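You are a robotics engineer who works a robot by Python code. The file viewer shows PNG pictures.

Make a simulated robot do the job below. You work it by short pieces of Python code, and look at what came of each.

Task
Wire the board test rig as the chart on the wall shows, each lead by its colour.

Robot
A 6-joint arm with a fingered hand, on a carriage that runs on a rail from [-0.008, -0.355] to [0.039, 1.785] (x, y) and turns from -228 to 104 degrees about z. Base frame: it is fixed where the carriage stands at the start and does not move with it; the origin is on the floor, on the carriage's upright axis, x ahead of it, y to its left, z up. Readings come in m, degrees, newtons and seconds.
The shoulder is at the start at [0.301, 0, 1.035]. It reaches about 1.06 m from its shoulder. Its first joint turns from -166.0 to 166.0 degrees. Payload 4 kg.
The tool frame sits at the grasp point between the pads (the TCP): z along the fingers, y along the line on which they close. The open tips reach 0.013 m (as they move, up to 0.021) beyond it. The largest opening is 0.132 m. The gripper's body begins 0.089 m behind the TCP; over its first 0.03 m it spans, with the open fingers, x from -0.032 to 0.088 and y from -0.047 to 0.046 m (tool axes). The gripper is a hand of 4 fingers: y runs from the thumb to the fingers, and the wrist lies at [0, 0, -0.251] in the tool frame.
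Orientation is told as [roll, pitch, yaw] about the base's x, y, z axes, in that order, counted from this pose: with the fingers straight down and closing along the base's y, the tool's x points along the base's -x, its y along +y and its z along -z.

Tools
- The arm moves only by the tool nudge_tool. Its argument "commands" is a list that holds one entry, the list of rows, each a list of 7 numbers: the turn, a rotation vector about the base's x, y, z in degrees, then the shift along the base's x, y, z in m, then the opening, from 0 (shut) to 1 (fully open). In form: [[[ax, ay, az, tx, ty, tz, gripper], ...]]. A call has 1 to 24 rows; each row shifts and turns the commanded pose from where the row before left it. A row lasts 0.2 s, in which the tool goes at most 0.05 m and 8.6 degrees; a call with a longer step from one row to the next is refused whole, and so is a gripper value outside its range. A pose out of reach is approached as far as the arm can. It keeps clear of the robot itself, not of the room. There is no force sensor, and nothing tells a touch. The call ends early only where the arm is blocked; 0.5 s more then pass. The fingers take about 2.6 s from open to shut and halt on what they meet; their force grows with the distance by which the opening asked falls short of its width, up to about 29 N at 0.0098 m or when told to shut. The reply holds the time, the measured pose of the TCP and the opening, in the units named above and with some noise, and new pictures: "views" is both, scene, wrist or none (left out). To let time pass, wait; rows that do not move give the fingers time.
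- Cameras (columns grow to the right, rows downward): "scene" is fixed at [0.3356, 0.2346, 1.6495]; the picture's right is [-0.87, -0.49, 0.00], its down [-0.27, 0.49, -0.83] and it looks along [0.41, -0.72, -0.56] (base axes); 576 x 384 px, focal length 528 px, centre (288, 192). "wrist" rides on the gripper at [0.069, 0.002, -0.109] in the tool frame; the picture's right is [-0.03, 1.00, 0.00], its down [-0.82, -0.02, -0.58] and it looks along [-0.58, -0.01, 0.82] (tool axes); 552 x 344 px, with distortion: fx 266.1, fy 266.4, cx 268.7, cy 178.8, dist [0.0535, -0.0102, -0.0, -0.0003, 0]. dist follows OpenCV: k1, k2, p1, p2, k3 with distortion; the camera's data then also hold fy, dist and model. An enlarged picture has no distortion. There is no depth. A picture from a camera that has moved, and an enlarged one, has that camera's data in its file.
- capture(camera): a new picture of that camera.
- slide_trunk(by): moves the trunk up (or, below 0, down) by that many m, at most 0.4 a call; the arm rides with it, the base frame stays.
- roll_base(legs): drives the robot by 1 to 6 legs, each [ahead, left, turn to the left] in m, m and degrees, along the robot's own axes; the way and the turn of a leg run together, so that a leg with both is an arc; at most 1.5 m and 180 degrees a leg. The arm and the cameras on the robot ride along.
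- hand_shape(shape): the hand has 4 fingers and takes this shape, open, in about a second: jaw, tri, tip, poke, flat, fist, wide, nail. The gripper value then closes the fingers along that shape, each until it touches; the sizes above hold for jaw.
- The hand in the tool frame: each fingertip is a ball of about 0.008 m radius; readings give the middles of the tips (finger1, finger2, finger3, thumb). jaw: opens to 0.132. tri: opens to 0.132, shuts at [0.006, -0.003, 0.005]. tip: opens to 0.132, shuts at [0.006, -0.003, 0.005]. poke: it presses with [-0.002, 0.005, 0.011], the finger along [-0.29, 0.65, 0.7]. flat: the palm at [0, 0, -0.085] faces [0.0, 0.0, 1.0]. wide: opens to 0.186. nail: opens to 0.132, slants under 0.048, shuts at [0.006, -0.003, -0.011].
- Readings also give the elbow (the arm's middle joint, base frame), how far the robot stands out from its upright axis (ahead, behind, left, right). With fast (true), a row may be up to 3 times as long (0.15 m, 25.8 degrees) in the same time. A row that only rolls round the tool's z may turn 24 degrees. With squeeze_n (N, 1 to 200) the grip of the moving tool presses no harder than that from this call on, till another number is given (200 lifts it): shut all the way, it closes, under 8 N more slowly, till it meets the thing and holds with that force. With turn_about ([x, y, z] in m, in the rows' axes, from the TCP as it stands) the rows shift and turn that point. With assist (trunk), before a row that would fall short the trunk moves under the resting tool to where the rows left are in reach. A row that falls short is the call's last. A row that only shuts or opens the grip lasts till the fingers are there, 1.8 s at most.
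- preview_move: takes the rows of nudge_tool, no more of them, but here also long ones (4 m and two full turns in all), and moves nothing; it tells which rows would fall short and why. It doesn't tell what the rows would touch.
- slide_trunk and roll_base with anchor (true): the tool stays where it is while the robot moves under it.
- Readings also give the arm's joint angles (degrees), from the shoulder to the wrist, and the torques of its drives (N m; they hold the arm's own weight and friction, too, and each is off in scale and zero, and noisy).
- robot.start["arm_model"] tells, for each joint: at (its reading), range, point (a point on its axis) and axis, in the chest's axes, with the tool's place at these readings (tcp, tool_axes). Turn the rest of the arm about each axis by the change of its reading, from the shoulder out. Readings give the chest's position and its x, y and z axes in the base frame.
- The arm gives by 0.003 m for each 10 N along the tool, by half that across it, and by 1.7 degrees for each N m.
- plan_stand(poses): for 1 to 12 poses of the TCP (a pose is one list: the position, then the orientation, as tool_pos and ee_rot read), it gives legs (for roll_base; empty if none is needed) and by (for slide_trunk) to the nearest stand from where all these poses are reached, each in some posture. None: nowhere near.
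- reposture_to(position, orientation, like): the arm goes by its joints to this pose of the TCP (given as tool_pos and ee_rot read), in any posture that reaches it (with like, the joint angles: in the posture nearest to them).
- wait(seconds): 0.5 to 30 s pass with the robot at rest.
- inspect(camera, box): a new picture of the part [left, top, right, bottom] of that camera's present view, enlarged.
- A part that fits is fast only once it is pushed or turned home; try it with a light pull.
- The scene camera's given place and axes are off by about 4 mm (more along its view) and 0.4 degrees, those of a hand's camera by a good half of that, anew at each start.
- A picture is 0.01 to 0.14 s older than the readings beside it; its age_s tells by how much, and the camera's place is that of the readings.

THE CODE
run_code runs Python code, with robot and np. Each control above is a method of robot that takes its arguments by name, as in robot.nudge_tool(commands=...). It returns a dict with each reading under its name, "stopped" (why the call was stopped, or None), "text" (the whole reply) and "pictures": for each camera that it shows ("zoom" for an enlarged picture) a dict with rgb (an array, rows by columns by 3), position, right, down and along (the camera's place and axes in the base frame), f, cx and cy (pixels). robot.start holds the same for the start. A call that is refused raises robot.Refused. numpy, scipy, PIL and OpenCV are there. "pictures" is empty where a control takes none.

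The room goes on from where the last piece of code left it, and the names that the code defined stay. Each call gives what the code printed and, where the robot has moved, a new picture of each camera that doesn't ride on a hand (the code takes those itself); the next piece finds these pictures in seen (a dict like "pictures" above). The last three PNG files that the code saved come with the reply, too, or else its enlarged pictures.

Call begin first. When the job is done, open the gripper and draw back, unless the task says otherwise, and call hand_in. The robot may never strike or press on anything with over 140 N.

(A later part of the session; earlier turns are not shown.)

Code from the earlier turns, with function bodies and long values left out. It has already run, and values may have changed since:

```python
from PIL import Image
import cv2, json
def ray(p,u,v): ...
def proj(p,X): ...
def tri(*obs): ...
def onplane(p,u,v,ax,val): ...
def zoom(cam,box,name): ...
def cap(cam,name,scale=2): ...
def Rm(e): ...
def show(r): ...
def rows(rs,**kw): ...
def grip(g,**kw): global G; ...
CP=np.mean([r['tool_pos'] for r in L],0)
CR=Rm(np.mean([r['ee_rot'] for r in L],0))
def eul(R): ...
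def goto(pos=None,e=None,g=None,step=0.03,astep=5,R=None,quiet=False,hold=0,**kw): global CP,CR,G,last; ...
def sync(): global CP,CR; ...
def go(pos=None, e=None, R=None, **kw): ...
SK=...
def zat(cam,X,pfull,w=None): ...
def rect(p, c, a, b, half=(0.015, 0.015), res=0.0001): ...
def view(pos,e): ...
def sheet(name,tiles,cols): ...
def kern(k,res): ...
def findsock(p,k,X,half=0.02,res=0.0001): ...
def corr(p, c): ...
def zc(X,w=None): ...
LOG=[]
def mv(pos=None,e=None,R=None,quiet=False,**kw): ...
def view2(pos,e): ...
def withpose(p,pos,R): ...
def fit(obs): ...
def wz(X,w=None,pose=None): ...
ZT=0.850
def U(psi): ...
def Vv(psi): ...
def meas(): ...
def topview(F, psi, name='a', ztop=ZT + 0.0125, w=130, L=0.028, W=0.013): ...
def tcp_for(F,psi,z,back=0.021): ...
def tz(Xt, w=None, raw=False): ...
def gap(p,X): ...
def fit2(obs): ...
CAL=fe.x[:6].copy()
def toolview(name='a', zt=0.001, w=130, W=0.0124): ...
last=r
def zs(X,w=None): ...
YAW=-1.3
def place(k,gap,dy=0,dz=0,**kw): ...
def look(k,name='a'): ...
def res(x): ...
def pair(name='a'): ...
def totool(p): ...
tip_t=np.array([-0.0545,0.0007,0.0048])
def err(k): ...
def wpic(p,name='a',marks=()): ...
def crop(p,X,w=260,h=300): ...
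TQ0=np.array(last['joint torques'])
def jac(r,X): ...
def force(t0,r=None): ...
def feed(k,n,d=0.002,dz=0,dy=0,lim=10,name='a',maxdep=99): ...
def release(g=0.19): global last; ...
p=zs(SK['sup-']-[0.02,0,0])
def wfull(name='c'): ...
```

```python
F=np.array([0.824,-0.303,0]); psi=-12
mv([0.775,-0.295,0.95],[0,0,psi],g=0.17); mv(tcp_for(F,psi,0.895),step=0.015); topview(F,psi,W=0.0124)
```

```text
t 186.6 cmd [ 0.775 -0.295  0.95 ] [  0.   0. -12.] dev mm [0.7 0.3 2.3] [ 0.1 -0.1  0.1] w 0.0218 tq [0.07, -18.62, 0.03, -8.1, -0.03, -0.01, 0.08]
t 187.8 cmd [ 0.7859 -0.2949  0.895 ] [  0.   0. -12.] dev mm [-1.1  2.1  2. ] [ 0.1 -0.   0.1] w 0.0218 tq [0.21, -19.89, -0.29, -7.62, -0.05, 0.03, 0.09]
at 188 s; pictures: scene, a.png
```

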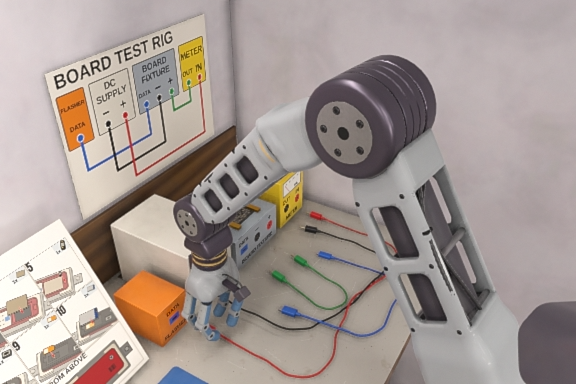

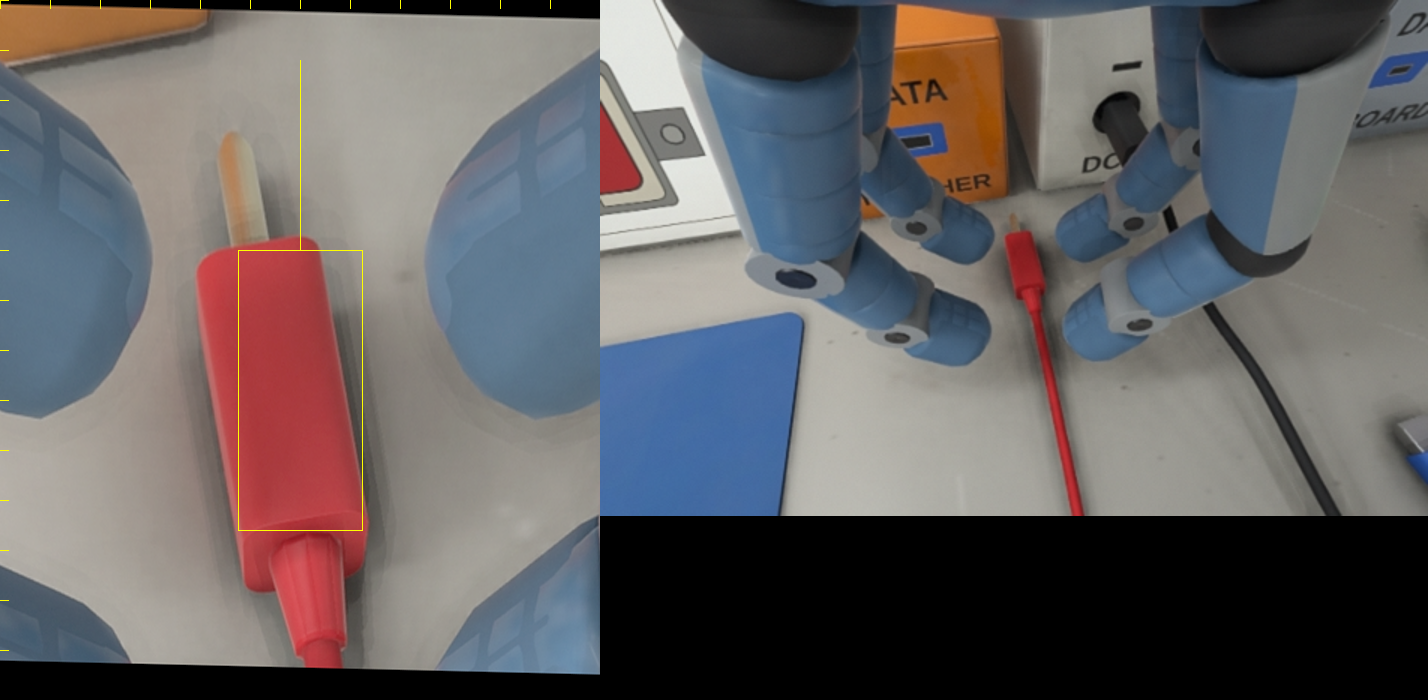

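```python
def upd(f,r):
    global F,psi
    F=F+(250-f[1])*1e-4*U(psi)+(300-f[0])*1e-4*Vv(psi); psi=psi+np.degrees(np.arctan2(r[0]-f[0],r[1]-f[1])); print(F,psi)
upd((258,243),(303,517))
mv(tcp_for(F,psi,0.880,back=0.022),[0,0,psi],step=0.006); mv(CP+[0,0,-0.011],step=0.004); toolview('a',zt=last['tool_pos'][2]-0.863)
```

```text
[ 0.8256 -0.299   0.    ] -2.673369141638185
t 188.9 cmd [ 0.7856 -0.2972  0.88  ] [ 0.   0.  -2.7] dev mm [1.3 0.4 0.6] [ 0.2 -0.  -0.2] w 0.0218 tq [0.33, -19.72, -0.1, -7.4, -0.13, 0.16, 0.07]
t 190.0 cmd [ 0.7856 -0.2972  0.869 ] [ 0.   0.  -2.7] dev mm [-0.7  0.8  0.6] [ 0.2 -0.  -0.2] w 0.0218 tq [0.14, -20.32, 0.09, -6.96, -0.03, -0.04, 0.07]
at 190 s; pictures: scene, a.png
```

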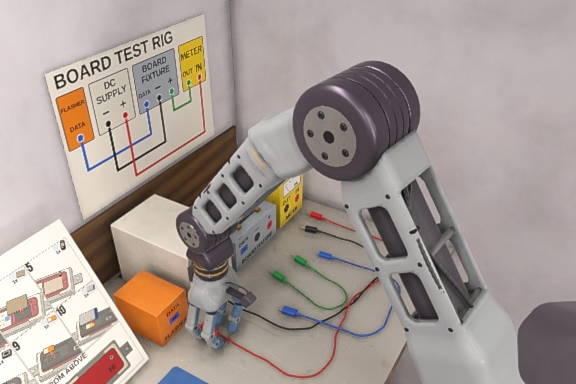

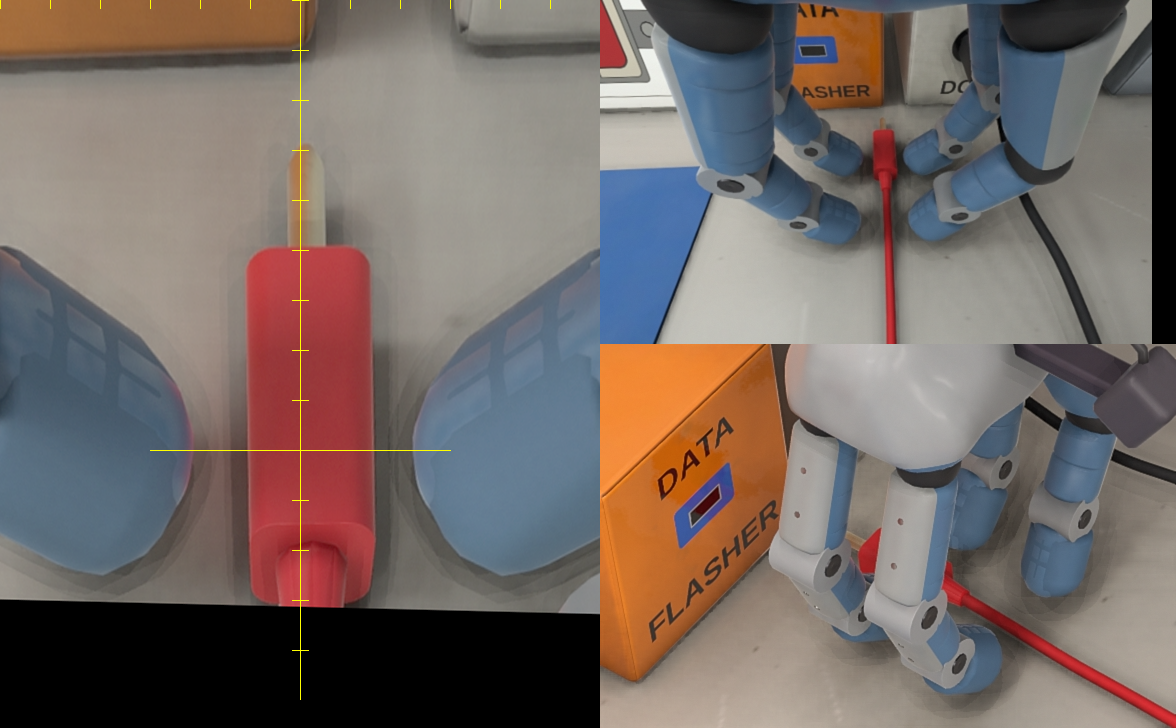

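```python
TQ0=np.array(last['joint torques'])
mv(CP-0.0015*U(psi)-0.0007*Vv(psi)+[0,0,-0.003]); print(force(TQ0))
mv(CP+[0,0,-0.0022]); print(force(TQ0))
def quick(zt=0.001):
    p=tz([-0.030,0,zt],130); t=rect(p,[-0.028,0,zt],[0,-1,0],[1,0,0],half=(0.02,0.035)).copy()
    t=np.clip(255*(t/255.)**0.7,0,255).astype('u1')
    cv2.line(t,(200,0),(200,700),(255,255,0),1); cv2.line(t,(100,450),(300,450),(255,255,0),1)
    for i in range(0,700,50): cv2.line(t,(192,i),(208,i),(255,255,0),1)
    return t
def close(g=0.035):
    global last
    T=[quick()]
    r=grip(g); last=robot.wait(seconds=0.8); print(last['grip_width'],last['fingertips']); T.append(quick())
    r=mv(CP+[0,0,0.03],step=0.006); print(r['fingertips']); T.append(quick()); sheet('a',T,3)
close()
```

```text
t 190.6 cmd [ 0.7841 -0.2978  0.866 ] [ 0.   0.  -2.7] dev mm [1.8 1.2 1.1] [ 0.2 -0.1 -0.2] w 0.0218 tq [0.63, -20.41, 0.0, -6.95, -0.1, 0.01, 0.04]
[-0.3332 -0.4908  0.2994]
t 191.1 cmd [ 0.7841 -0.2978  0.8638] [ 0.   0.  -2.7] dev mm [0.  0.6 1.4] [ 0.2 -0.  -0.2] w 0.0218 tq [0.71, -20.6, -0.11, -6.84, 0.0, -0.02, 0.05]
[-0.2837 -0.2777  0.458 ]
0.0044 [[0.0181, 0.0056, 0.0043], [-0.0184, 0.0124, 0.0043], [-0.0185, -0.0131, 0.0057], [0.0187, -0.0076, 0.0032]]
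t 194.8 cmd [ 0.7841 -0.2978  0.8938] [ 0.   0.  -2.7] dev mm [-0.5  1.7  0. ] [ 0.2 -0.  -0.2] w 0.005 tq [0.75, -20.19, 0.11, -7.93, -0.06, 0.15, 0.04]
[[0.0177, 0.0094, 0.0042], [-0.0179, 0.0131, 0.0068], [-0.0178, -0.0118, 0.0061], [0.0175, -0.0103, 0.0048]]
at 195 s; pictures: scene, a.png
```

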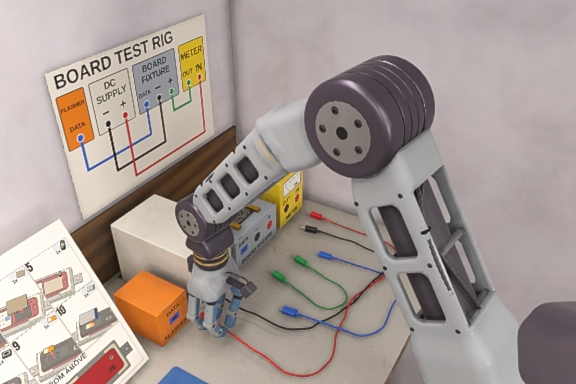

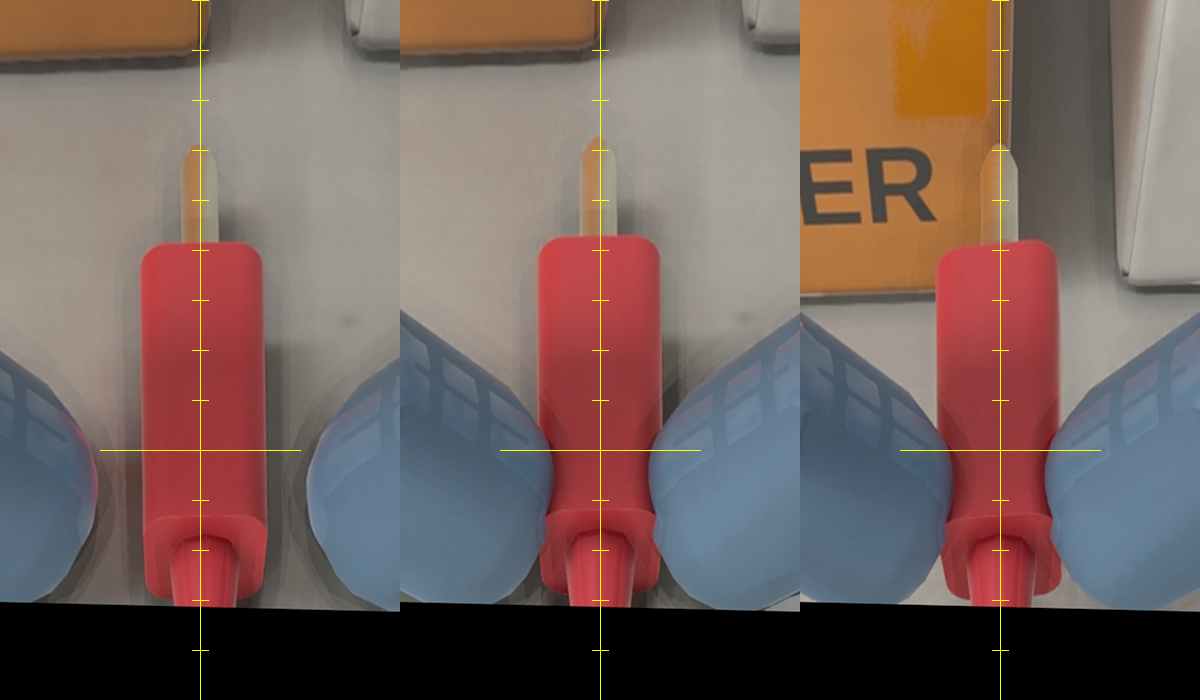

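```python
mv(CP+[0,0,-0.029],step=0.006); grip(0.16); last=robot.wait(seconds=0.5)
def touchdown(n=5,thr=1.5):
    t0=np.array(last['joint torques'])
    for i in range(n):
        r=mv(CP+[0,0,-0.001],quiet=True); f=force(t0); print('z',round(CP[2],4),r['tool_pos'][2],f.round(1))
        if f[2]<-thr: return
mv(CP+[0,0,0.004],quiet=True); mv(CP+[0,0,-0.003]); touchdown()
close()
```

```text
t 196.5 cmd [ 0.7841 -0.2978  0.8648] [ 0.   0.  -2.7] dev mm [0.2 0.1 1.7] [ 0.2 -0.  -0.2] w 0.005 tq [0.58, -20.38, -0.1, -7.05, -0.07, 0.15, 0.05]
t 199.4 cmd [ 0.7841 -0.2978  0.8658] [ 0.   0.  -2.7] dev mm [0.7 1.1 1.2] [ 0.2 -0.  -0.2] w 0.0212 tq [0.57, -20.95, -0.09, -6.93, -0.04, 0.11, 0.07]
z 0.8648 0.8659 [ 0.1 -0.   0.1]
z 0.8638 0.8656 [ 0.6  0.3 -0.9]
z 0.8628 0.8641 [ 0.4  0.1 -2.1]
0.008 [[0.018, 0.0049, 0.0018], [-0.0184, 0.0109, 0.0037], [-0.0181, -0.0121, 0.0038], [0.0182, -0.0058, 0.0021]]
t 204.1 cmd [ 0.7841 -0.2978  0.8928] [ 0.   0.  -2.7] dev mm [1.5 1.  1.3] [ 0.2 -0.  -0.2] w 0.0047 tq [0.74, -19.88, -0.13, -7.56, -0.02, 0.1, 0.03]
[[0.018, 0.0106, 0.0045], [-0.0182, 0.0135, 0.0061], [-0.0178, -0.0129, 0.0061], [0.0175, -0.01, 0.0055]]
at 204 s; pictures: scene, a.png
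```

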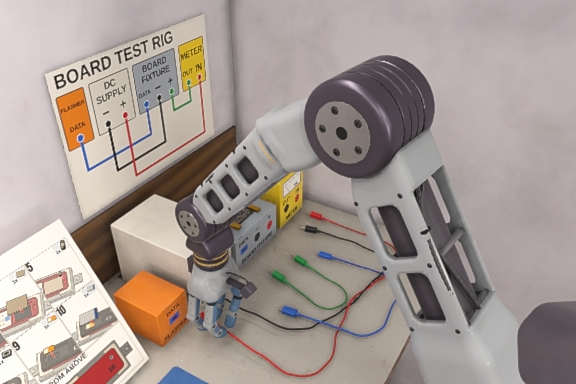

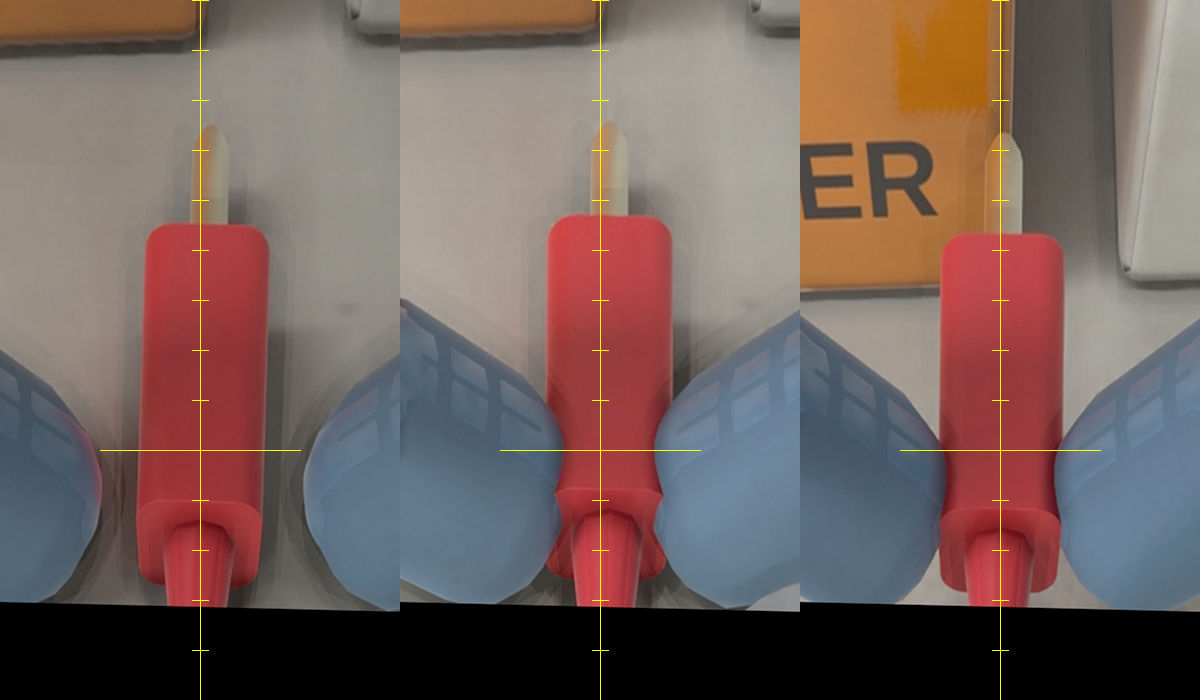

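```python
tip_t=np.array([-0.0562,-0.0003,0.0075])
mv([0.775,-0.30,0.935],[0,0,YAW+1],step=0.012); mv([0.768,-0.412,0.935],[8.8,0,YAW+1],step=0.015); 
place('sup+',0.025,step=0.01); place('sup+',0.012,step=0.005)
e,p=err('sup+'); print(e)
mv(CP+(e[0]-5)/1000*U(YAW)+e[1]/1000*Vv(YAW)+[0,0,e[2]/1000]); e,p=err('sup+'); print(e)
pos,R=meas(); wpic(p,marks=[pos+R@tip_t]); wfull('b')
KN=np.array([0.8415,-0.4236,0.9702]); print('knob in tool',R.T@(KN-pos))
p=zs(pos+R@[-0.03,0,-0.05],130); Image.fromarray(p['rgb']).resize((1152,768),Image.BICUBIC).save('c.png')
```

```text
t 205.6 cmd [ 0.775 -0.3    0.935] [ 0.   0.  -0.3] dev mm [0.8 1.4 2.1] [-0.  -0.1 -0.4] w 0.0047 tq [0.49, -18.74, -0.1, -8.14, -0.06, 0.16, 0.07]
t 207.9 cmd [ 0.768 -0.412  0.935] [ 8.8  0.  -0.3] dev mm [1.7 1.7 1.3] [ 0.3 -0.   0.1] w 0.0047 tq [-0.02, -20.96, -0.06, -7.88, -0.03, 0.05, 0.1]
t 209.4 cmd [ 0.7739 -0.4118  0.9019] [ 8.8  0.  -0.3] dev mm [ 0.9  0.5 -0.6] [ 0.3 -0.   0.1] w 0.0047 tq [0.43, -21.21, 0.06, -7.8, 0.04, 0.07, 0.03]
t 210.6 cmd [ 0.7869 -0.4121  0.9019] [ 8.8  0.  -0.3] dev mm [0.4 1.4 0.6] [ 0.3 -0.   0.1] w 0.0046 tq [0.67, -22.41, -0.07, -7.86, 0.05, 0.12, 0.05]
[11.7093 -2.731  -0.1668]
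t 211.4 cmd [ 0.7936 -0.415   0.9017] [ 8.8  0.  -0.3] dev mm [-1.8  0.9  1.5] [ 0.3 -0.   0.1] w 0.0046 tq [0.55, -22.82, -0.17, -7.77, 0.08, 0.08, 0.04]
[ 7.1151  1.3658 -2.3668]
knob in tool [-0.0497  0.0014 -0.0676]
at 211 s; pictures: scene, a.png, b.png, c.png
```

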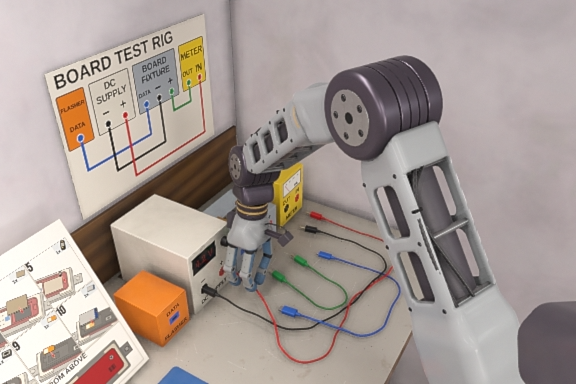

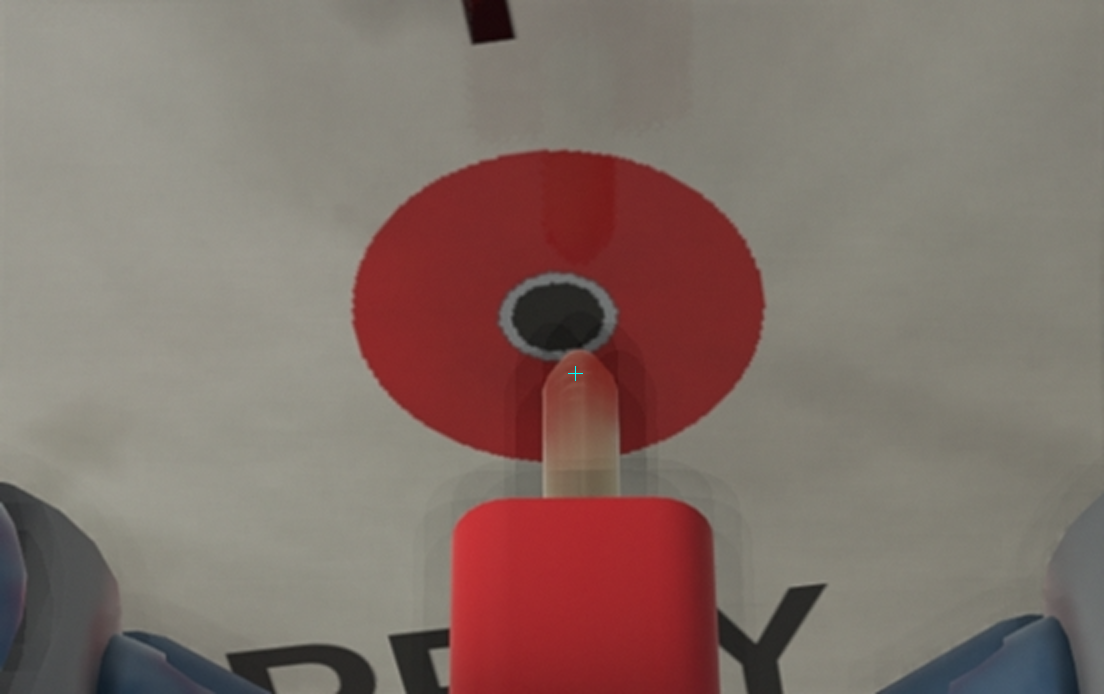

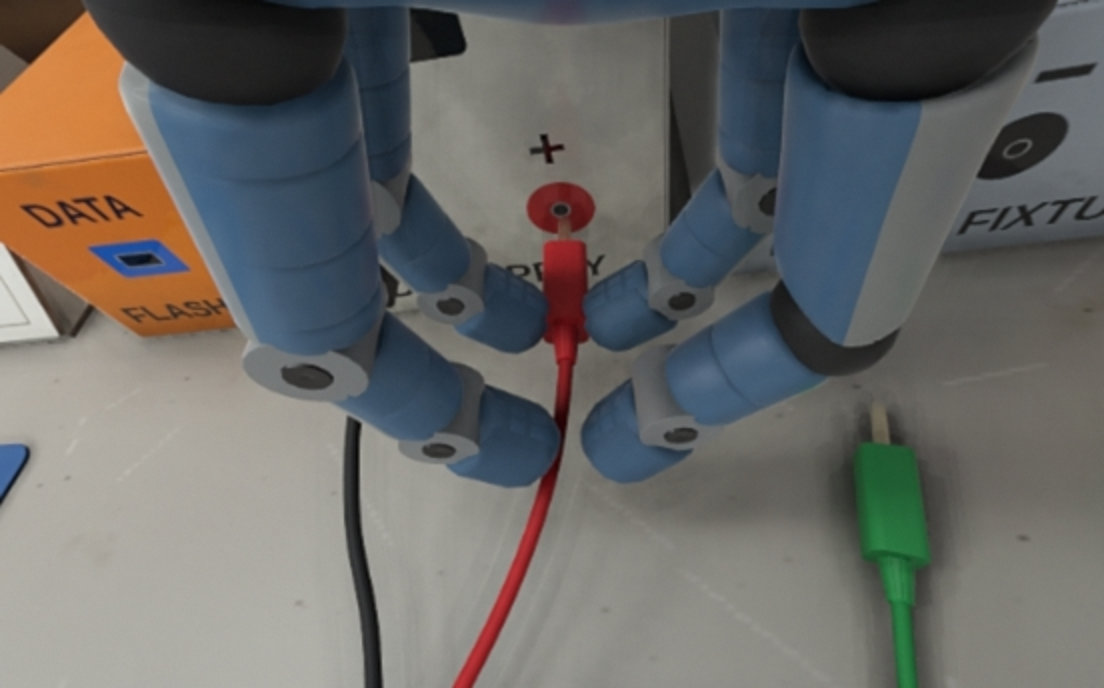

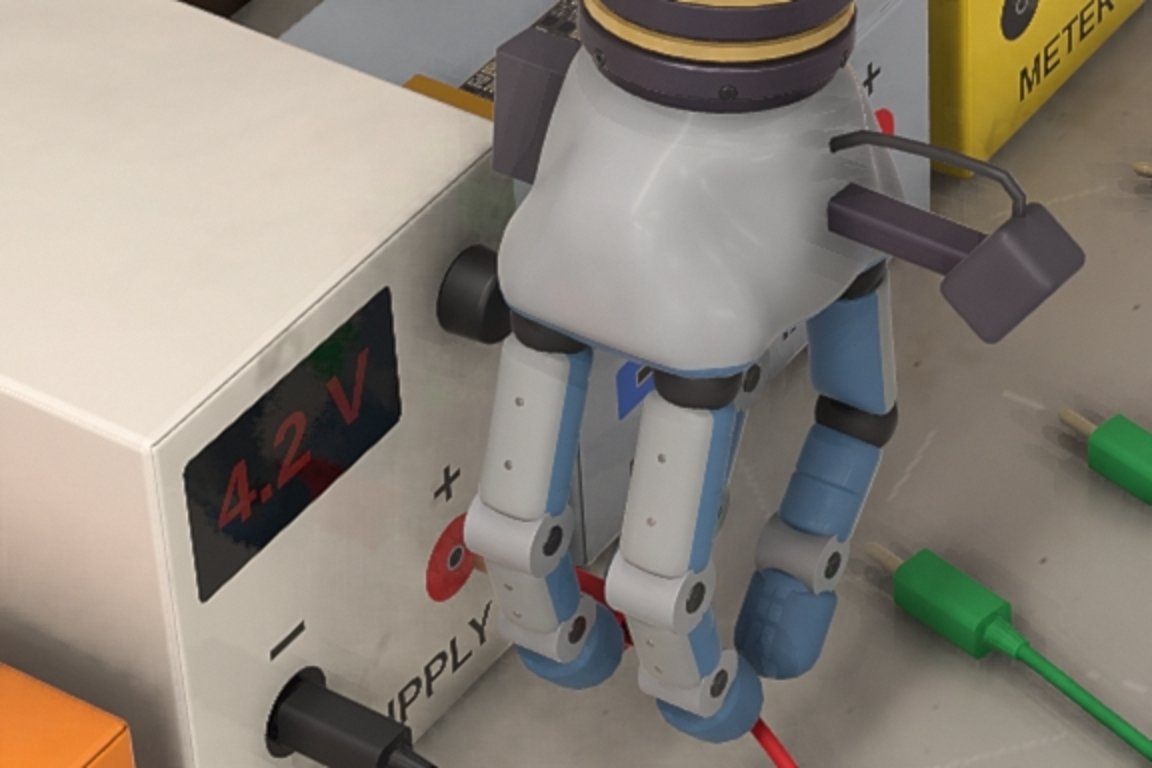

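```python
tip_t=np.array([-0.0562,-0.0005,0.0062])
mv(CP+0.0011*Vv(YAW)+[0,0,-0.0007]+0.0005*U(YAW)); e,p=err('sup+'); print(e); wpic(p,'b')
TQ0=np.array(last['joint torques']); feed('sup+',4,lim=5)
```

```text
t 212.3 cmd [ 0.7941 -0.4139  0.901 ] [ 8.8  0.  -0.3] dev mm [-0.3  0.6  0.6] [ 0.3 -0.   0.1] w 0.0044 tq [0.63, -22.59, -0.1, -8.08, 0.03, 0.17, 0.02]
[ 5.1238  1.0236 -1.6188]
depth cmd -2.8 read -2.9 dev [-0.1 -0.9  0.7] [ 0.3 -0.  -0. ] F [-0.2  0.2 -0.1]
depth cmd -0.8 read -0.0 dev [0.8 0.5 1.6] [ 0.2 -0.   0. ] F [ 0.   0.3 -0.2]
depth cmd 1.2 read 2.3 dev [1.1 0.8 1.9] [ 0.3 -0.   0.1] F [ 0.3 -0.6  0.1]
depth cmd 3.2 read 3.3 dev [0.1 0.6 0.8] [ 0.3 -0.   0.1] F [ 2.3 -0.5 -0.3]
at 215 s; pictures: scene, b.png, a.png
```

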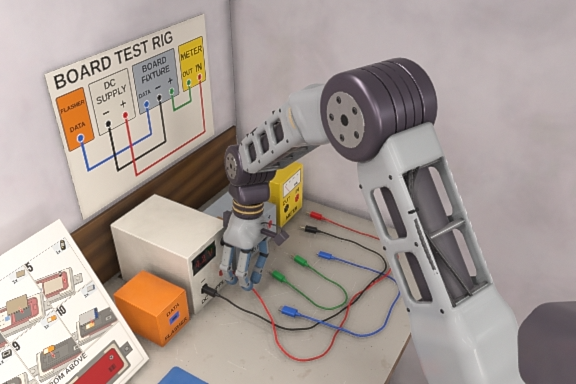

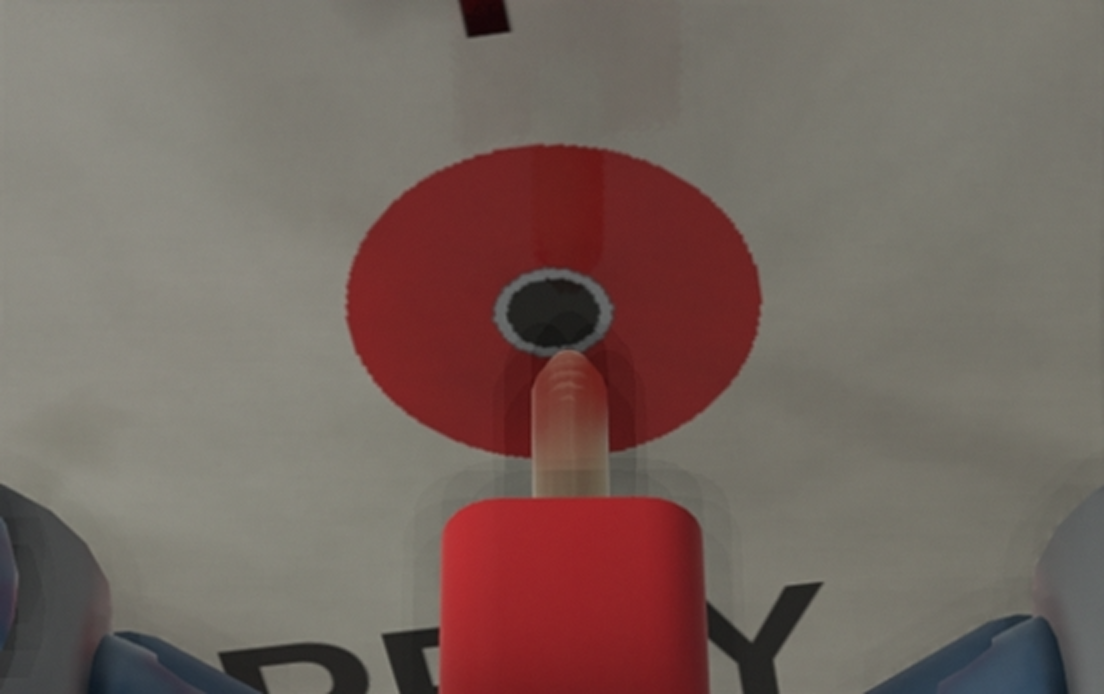

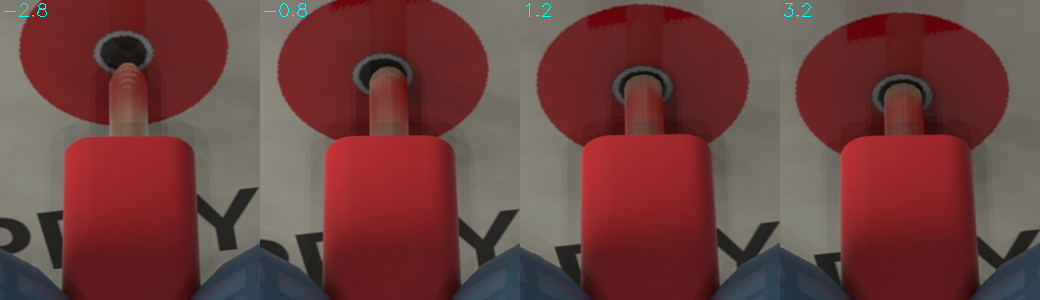

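```python
feed('sup+',2,lim=10,name='x'); grip(0.0); last=robot.wait(seconds=0.6)
feed('sup+',9,d=0.0018,lim=21,maxdep=18)
pos,R=meas(); p=zs(pos+R@[-0.03,0,-0.05],130); Image.fromarray(p['rgb']).resize((1152,768),Image.BICUBIC).save('c.png')
```

```text
depth cmd 5.2 read 3.4 dev [-1.8  0.7  0.3] [0.3 0.1 0.1] F [ 4.2 -0.3 -0.5]
depth cmd 7.2 read 7.8 dev [0.6 1.4 2.3] [0.3 0.1 0.1] F [ 3.1 -0.2 -0.1]
depth cmd 9.0 read 8.6 dev [-0.4  0.8  1.7] [0.3 0.1 0.1] F [ 3.1 -0.3  0.4]
depth cmd 10.8 read 9.1 dev [-1.6  1.9  1.7] [0.3 0.1 0.1] F [ 4.6 -0.6 -0.4]
depth cmd 12.6 read 9.5 dev [-3.1  0.9  1.4] [0.3 0.2 0.2] F [ 6.7 -0.6 -0.2]
depth cmd 14.4 read 10.7 dev [-3.6  2.4  2.5] [0.3 0.2 0.2] F [ 9.2 -0.6 -0.1]
depth cmd 16.2 read 13.5 dev [-2.6  1.8  1. ] [0.4 0.2 0.3] F [10.6 -0.8 -1.3]
depth cmd 18.0 read 17.3 dev [-0.6  0.8  2. ] [0.3 0.3 0.2] F [12.2 -0.3 -1.8]
depth cmd 19.8 read 17.5 dev [-2.2  1.1  1.9] [0.3 0.3 0.2] F [15.2  0.2 -2.2]
depth cmd 21.6 read 17.8 dev [-3.7  1.   1.9] [0.4 0.3 0.1] F [19.6 -0.  -3.5]
depth cmd 23.4 read 17.1 dev [-6.2  2.8  0.2] [0.4 0.4 0.3] F [23.4 -0.5 -2.5]
limit
at 223 s; pictures: scene, x.png, a.png, c.png
```

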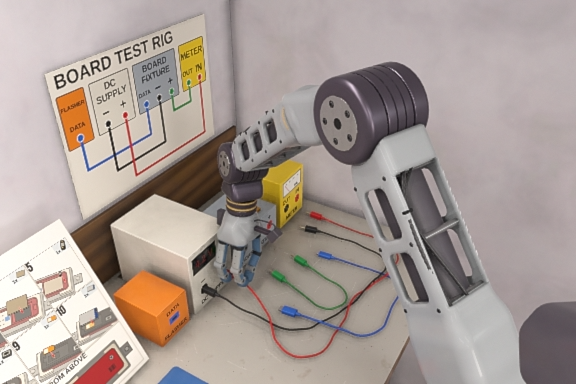

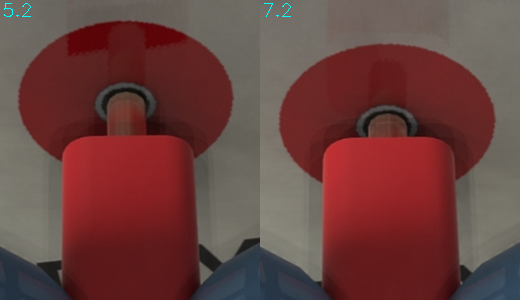

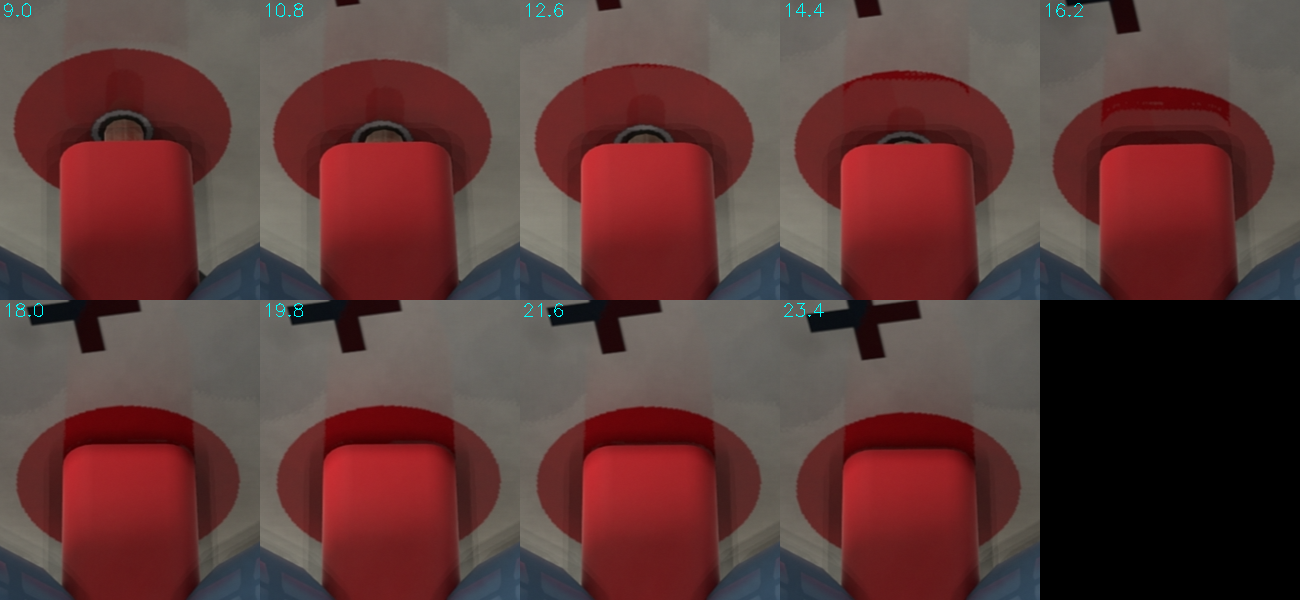

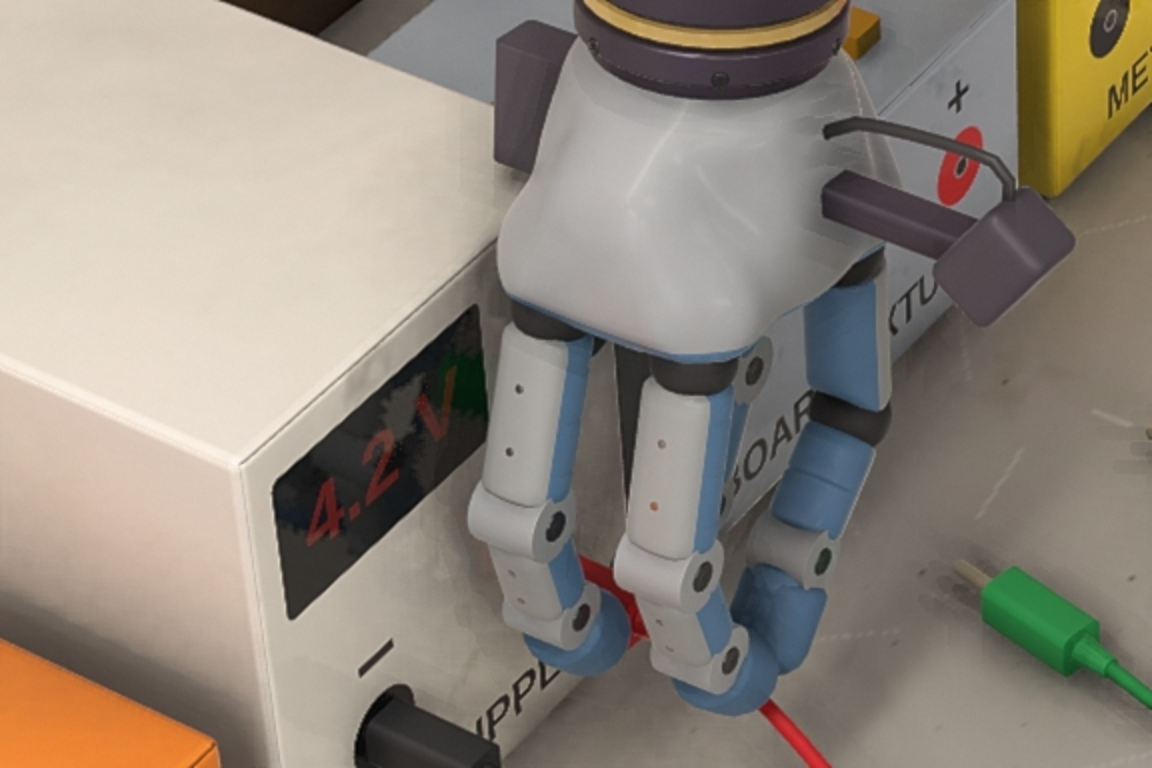

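```python
def pulltest(k):
    mv(CP-0.005*U(YAW),quiet=True)
    for i in range(5):
        r=mv(CP-0.0015*U(YAW),quiet=True); f=force(TQ0); pos,R=meas(); print('pull',f.round(1),round((pos+R@tip_t-SK[k])@U(YAW)*1000,1))
        if f[0]<-2: break
    X=pos+R@(tip_t*[0,1,1]+[-0.044,0,0]); p=wz(X,None,(pos,R)); Image.fromarray(crop(p,X)).resize((520,600)).save('x.png')
    mv(CP+0.003*U(YAW),quiet=True); print(force(TQ0).round(1))
pulltest('sup+')
grip(0.19); last=robot.wait(seconds=0.7)
mv(CP-0.022*U(YAW)+[0,0,0.002],step=0.006); mv(CP+[-0.01,0,0.04],[0,0,YAW],step=0.01)
mv([0.72,-0.44,0.96],step=0.02)
p=zs(SK['sup+']-[0.02,-0.02,-0.02],120); Image.fromarray(p['rgb']).resize((1152,768),Image.BICUBIC).save('a.png'); pf=wfull()
```

```text
pull [ 7.1 -0.2 -1.7] 15.9
pull [1.8 0.2 0.1] 15.3
pull [-1.8 -0.4  0.6] 15.1
pull [-6.1 -0.4  1.1] 14.8
[-0.1 -1.9  0.8]
t 229.5 cmd [ 0.7923 -0.4139  0.903 ] [ 8.8  0.  -0.3] dev mm [1.9 0.7 0.3] [ 0.3 -0.1  0.2] w 0.0256 tq [0.96, -21.84, -0.18, -7.88, 0.07, 0.15, 0.07]
t 231.0 cmd [ 0.7823 -0.4139  0.943 ] [ 0.   0.  -1.3] dev mm [ 0.5 -0.4  1.4] [ 0.4 -0.   0.1] w 0.0256 tq [0.44, -20.6, -0.14, -8.24, -0.04, -0.01, 0.02]
t 232.2 cmd [ 0.72 -0.44  0.96] [ 0.   0.  -1.3] dev mm [-1.   0.3  0.8] [ 0.4 -0.1  0.1] w 0.0256 tq [0.19, -17.52, 0.07, -8.56, -0.12, 0.15, 0.08]
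at 232 s; pictures: scene, x.png, a.png, c.png
```

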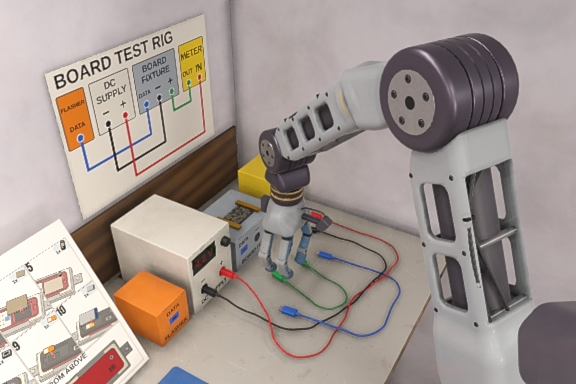

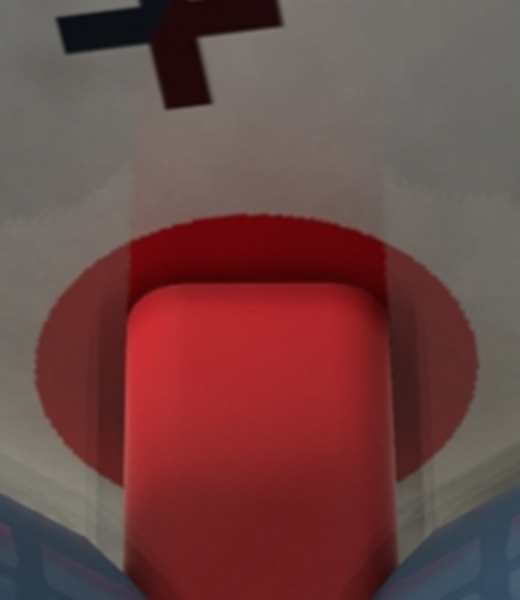

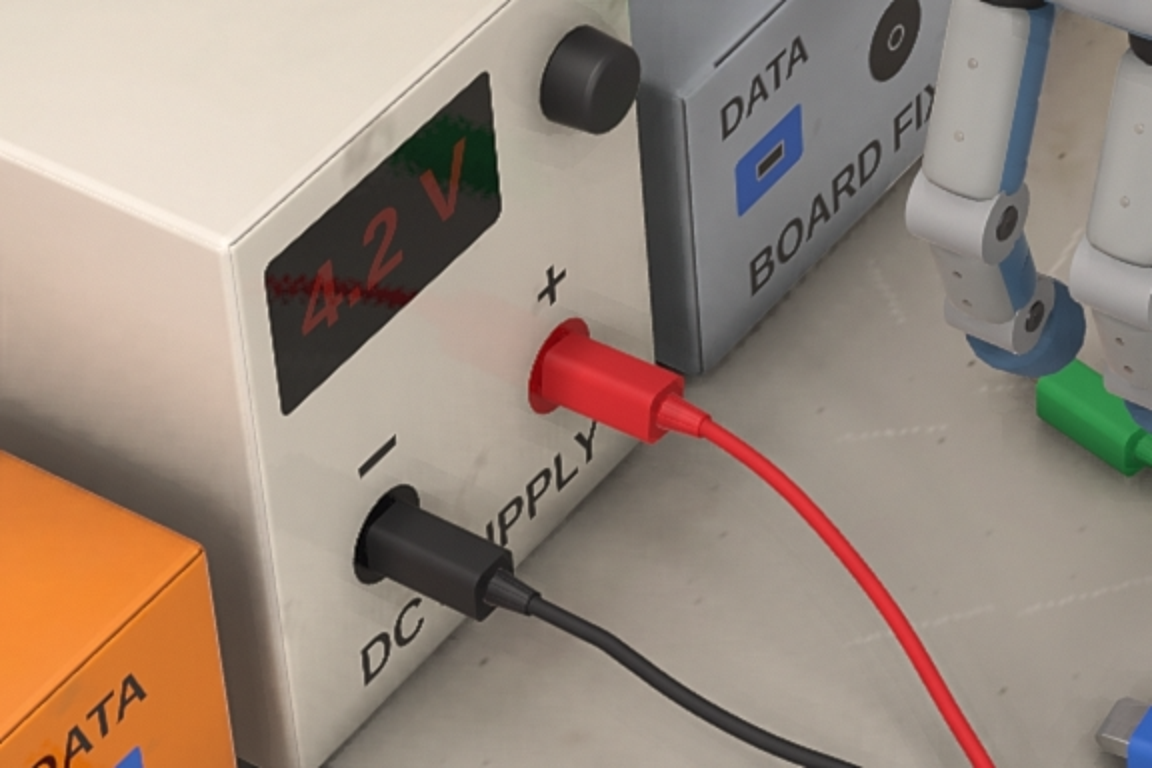

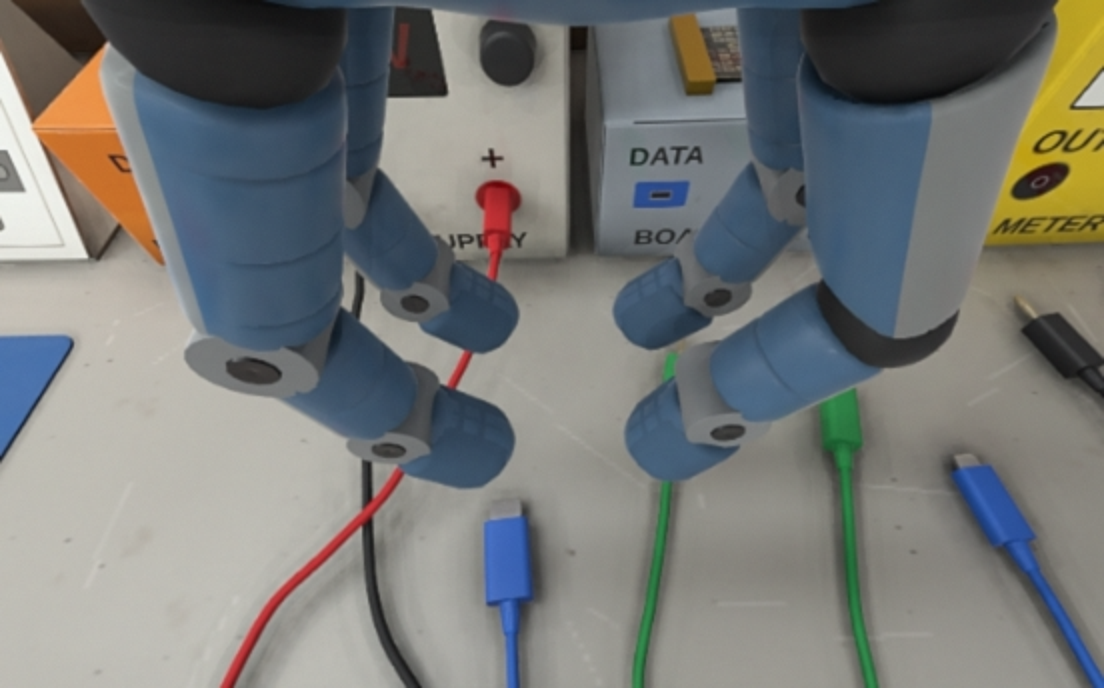

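```python
def wpt(pf,u,v,z=ZT+0.0125): return onplane(pf,552-u/2,344-v/2,2,z)
a,b=wpt(pf,506,517),wpt(pf,510,597); print(a,b); F=a*[1,1,0]; psi=np.degrees(np.arctan2(*(a-b)[[1,0]])); print(psi)
mv(tcp_for(F,psi,0.93),[0,0,psi],g=0.22); mv(tcp_for(F,psi,0.89),step=0.015); topview(F,psi,W=0.017)
p=zs([0.70,-0.415,0.86]); Image.fromarray(p['rgb']).resize((1152,768),Image.BICUBIC).save('b.png')
```

```text
[ 0.7102 -0.4151  0.8625] [ 0.6829 -0.4172  0.8625]
4.373888578536991
t 233.2 cmd [ 0.6714 -0.4181  0.93  ] [0.  0.  4.4] dev mm [-1.6  0.3  2.1] [ 0.5 -0.2  0.1] w 0.0292 tq [0.76, -15.4, 0.01, -7.93, -0.04, 0.18, 0.02]
t 234.2 cmd [ 0.6714 -0.4181  0.89  ] [0.  0.  4.4] dev mm [0.  0.5 0.6] [ 0.5 -0.1  0.1] w 0.0292 tq [0.17, -17.54, 0.0, -6.59, -0.07, -0.03, 0.09]
at 234 s; pictures: scene, a.png, b.png
```

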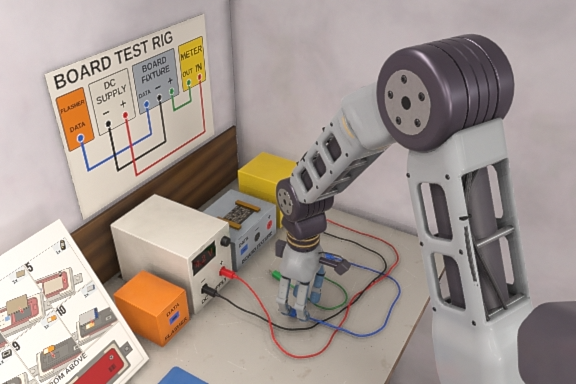

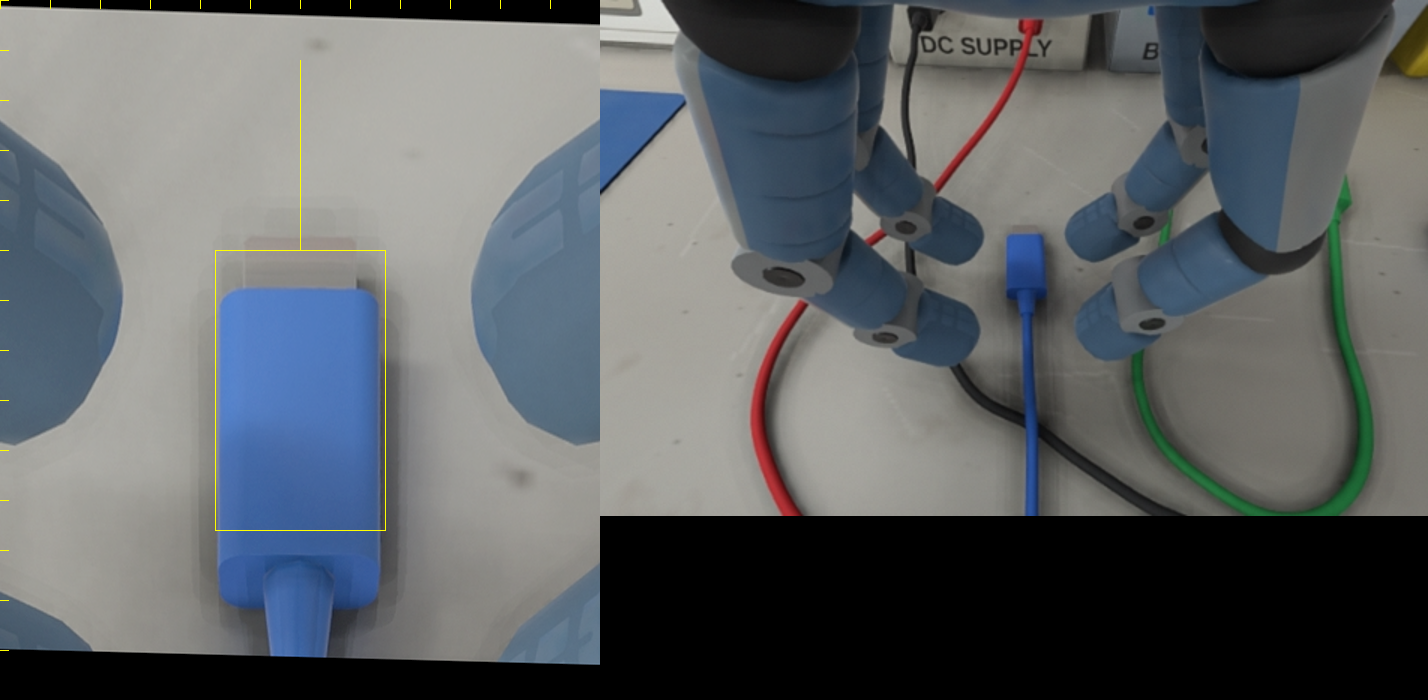

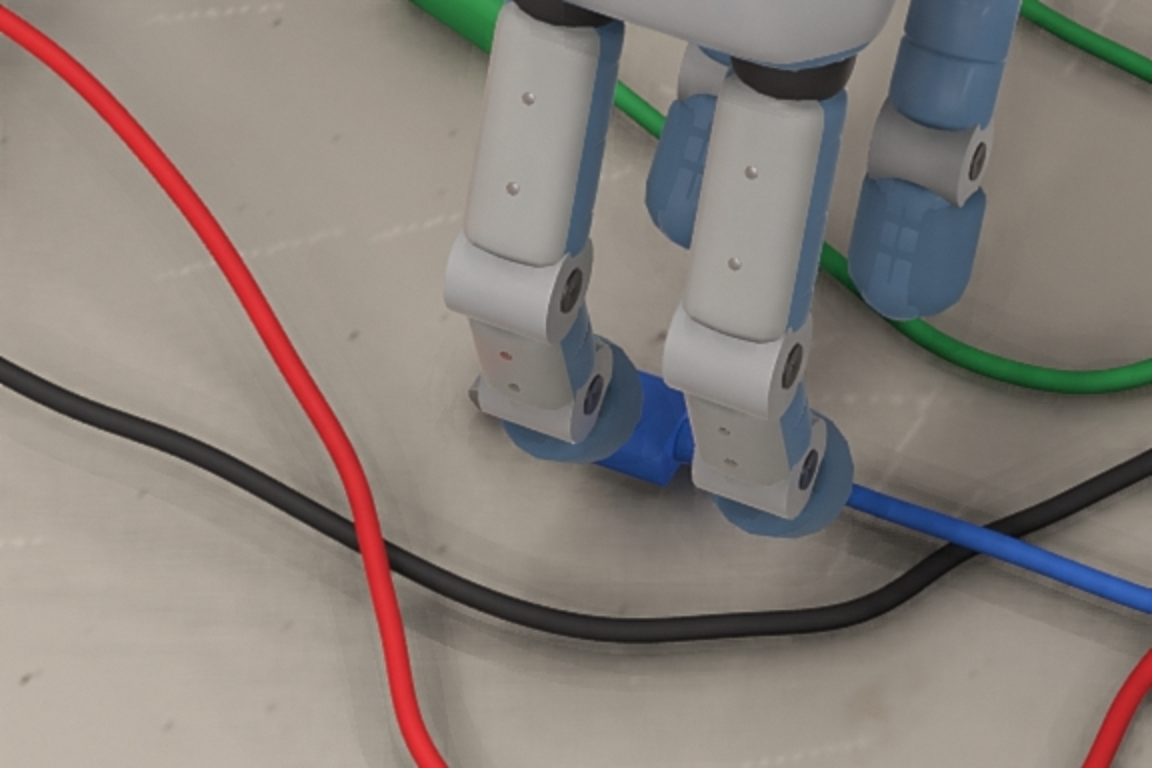

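```python
pf=wfull('x')
for u,v in((912,270),(960,375),(985,400),(1030,425)): print(onplane(pf,552-(u-600)/1.5,344-v/1.5,2,0.852))
F=F-0.0019*U(psi)
mv(tcp_for(F,psi,0.876),g=0.19,step=0.006); mv(tcp_for(F,psi,0.867),step=0.004); touchdown(6,thr=2.0); toolview('a',zt=0.003)
```

```text
[ 0.6922 -0.3661  0.852 ]
[ 0.6475 -0.3942  0.852 ]
[ 0.6392 -0.4045  0.852 ]
[ 0.6318 -0.421   0.852 ]
t 235.2 cmd [ 0.6695 -0.4182  0.876 ] [0.  0.  4.4] dev mm [-0.6 -0.3  0.5] [ 0.5 -0.2  0.1] w 0.0236 tq [0.84, -17.23, -0.03, -6.21, -0.1, -0.05, 0.03]
t 236.2 cmd [ 0.6695 -0.4182  0.867 ] [0.  0.  4.4] dev mm [0.9 1.3 0.3] [ 0.5 -0.1  0. ] w 0.0236 tq [0.34, -17.84, -0.18, -6.35, -0.11, 0.03, 0.08]
z 0.866 0.8666 [-0.1 -0.  -0. ]
z 0.865 0.8662 [ 0.6  0.1 -3.4]
at 237 s; pictures: scene, x.png, a.png
```

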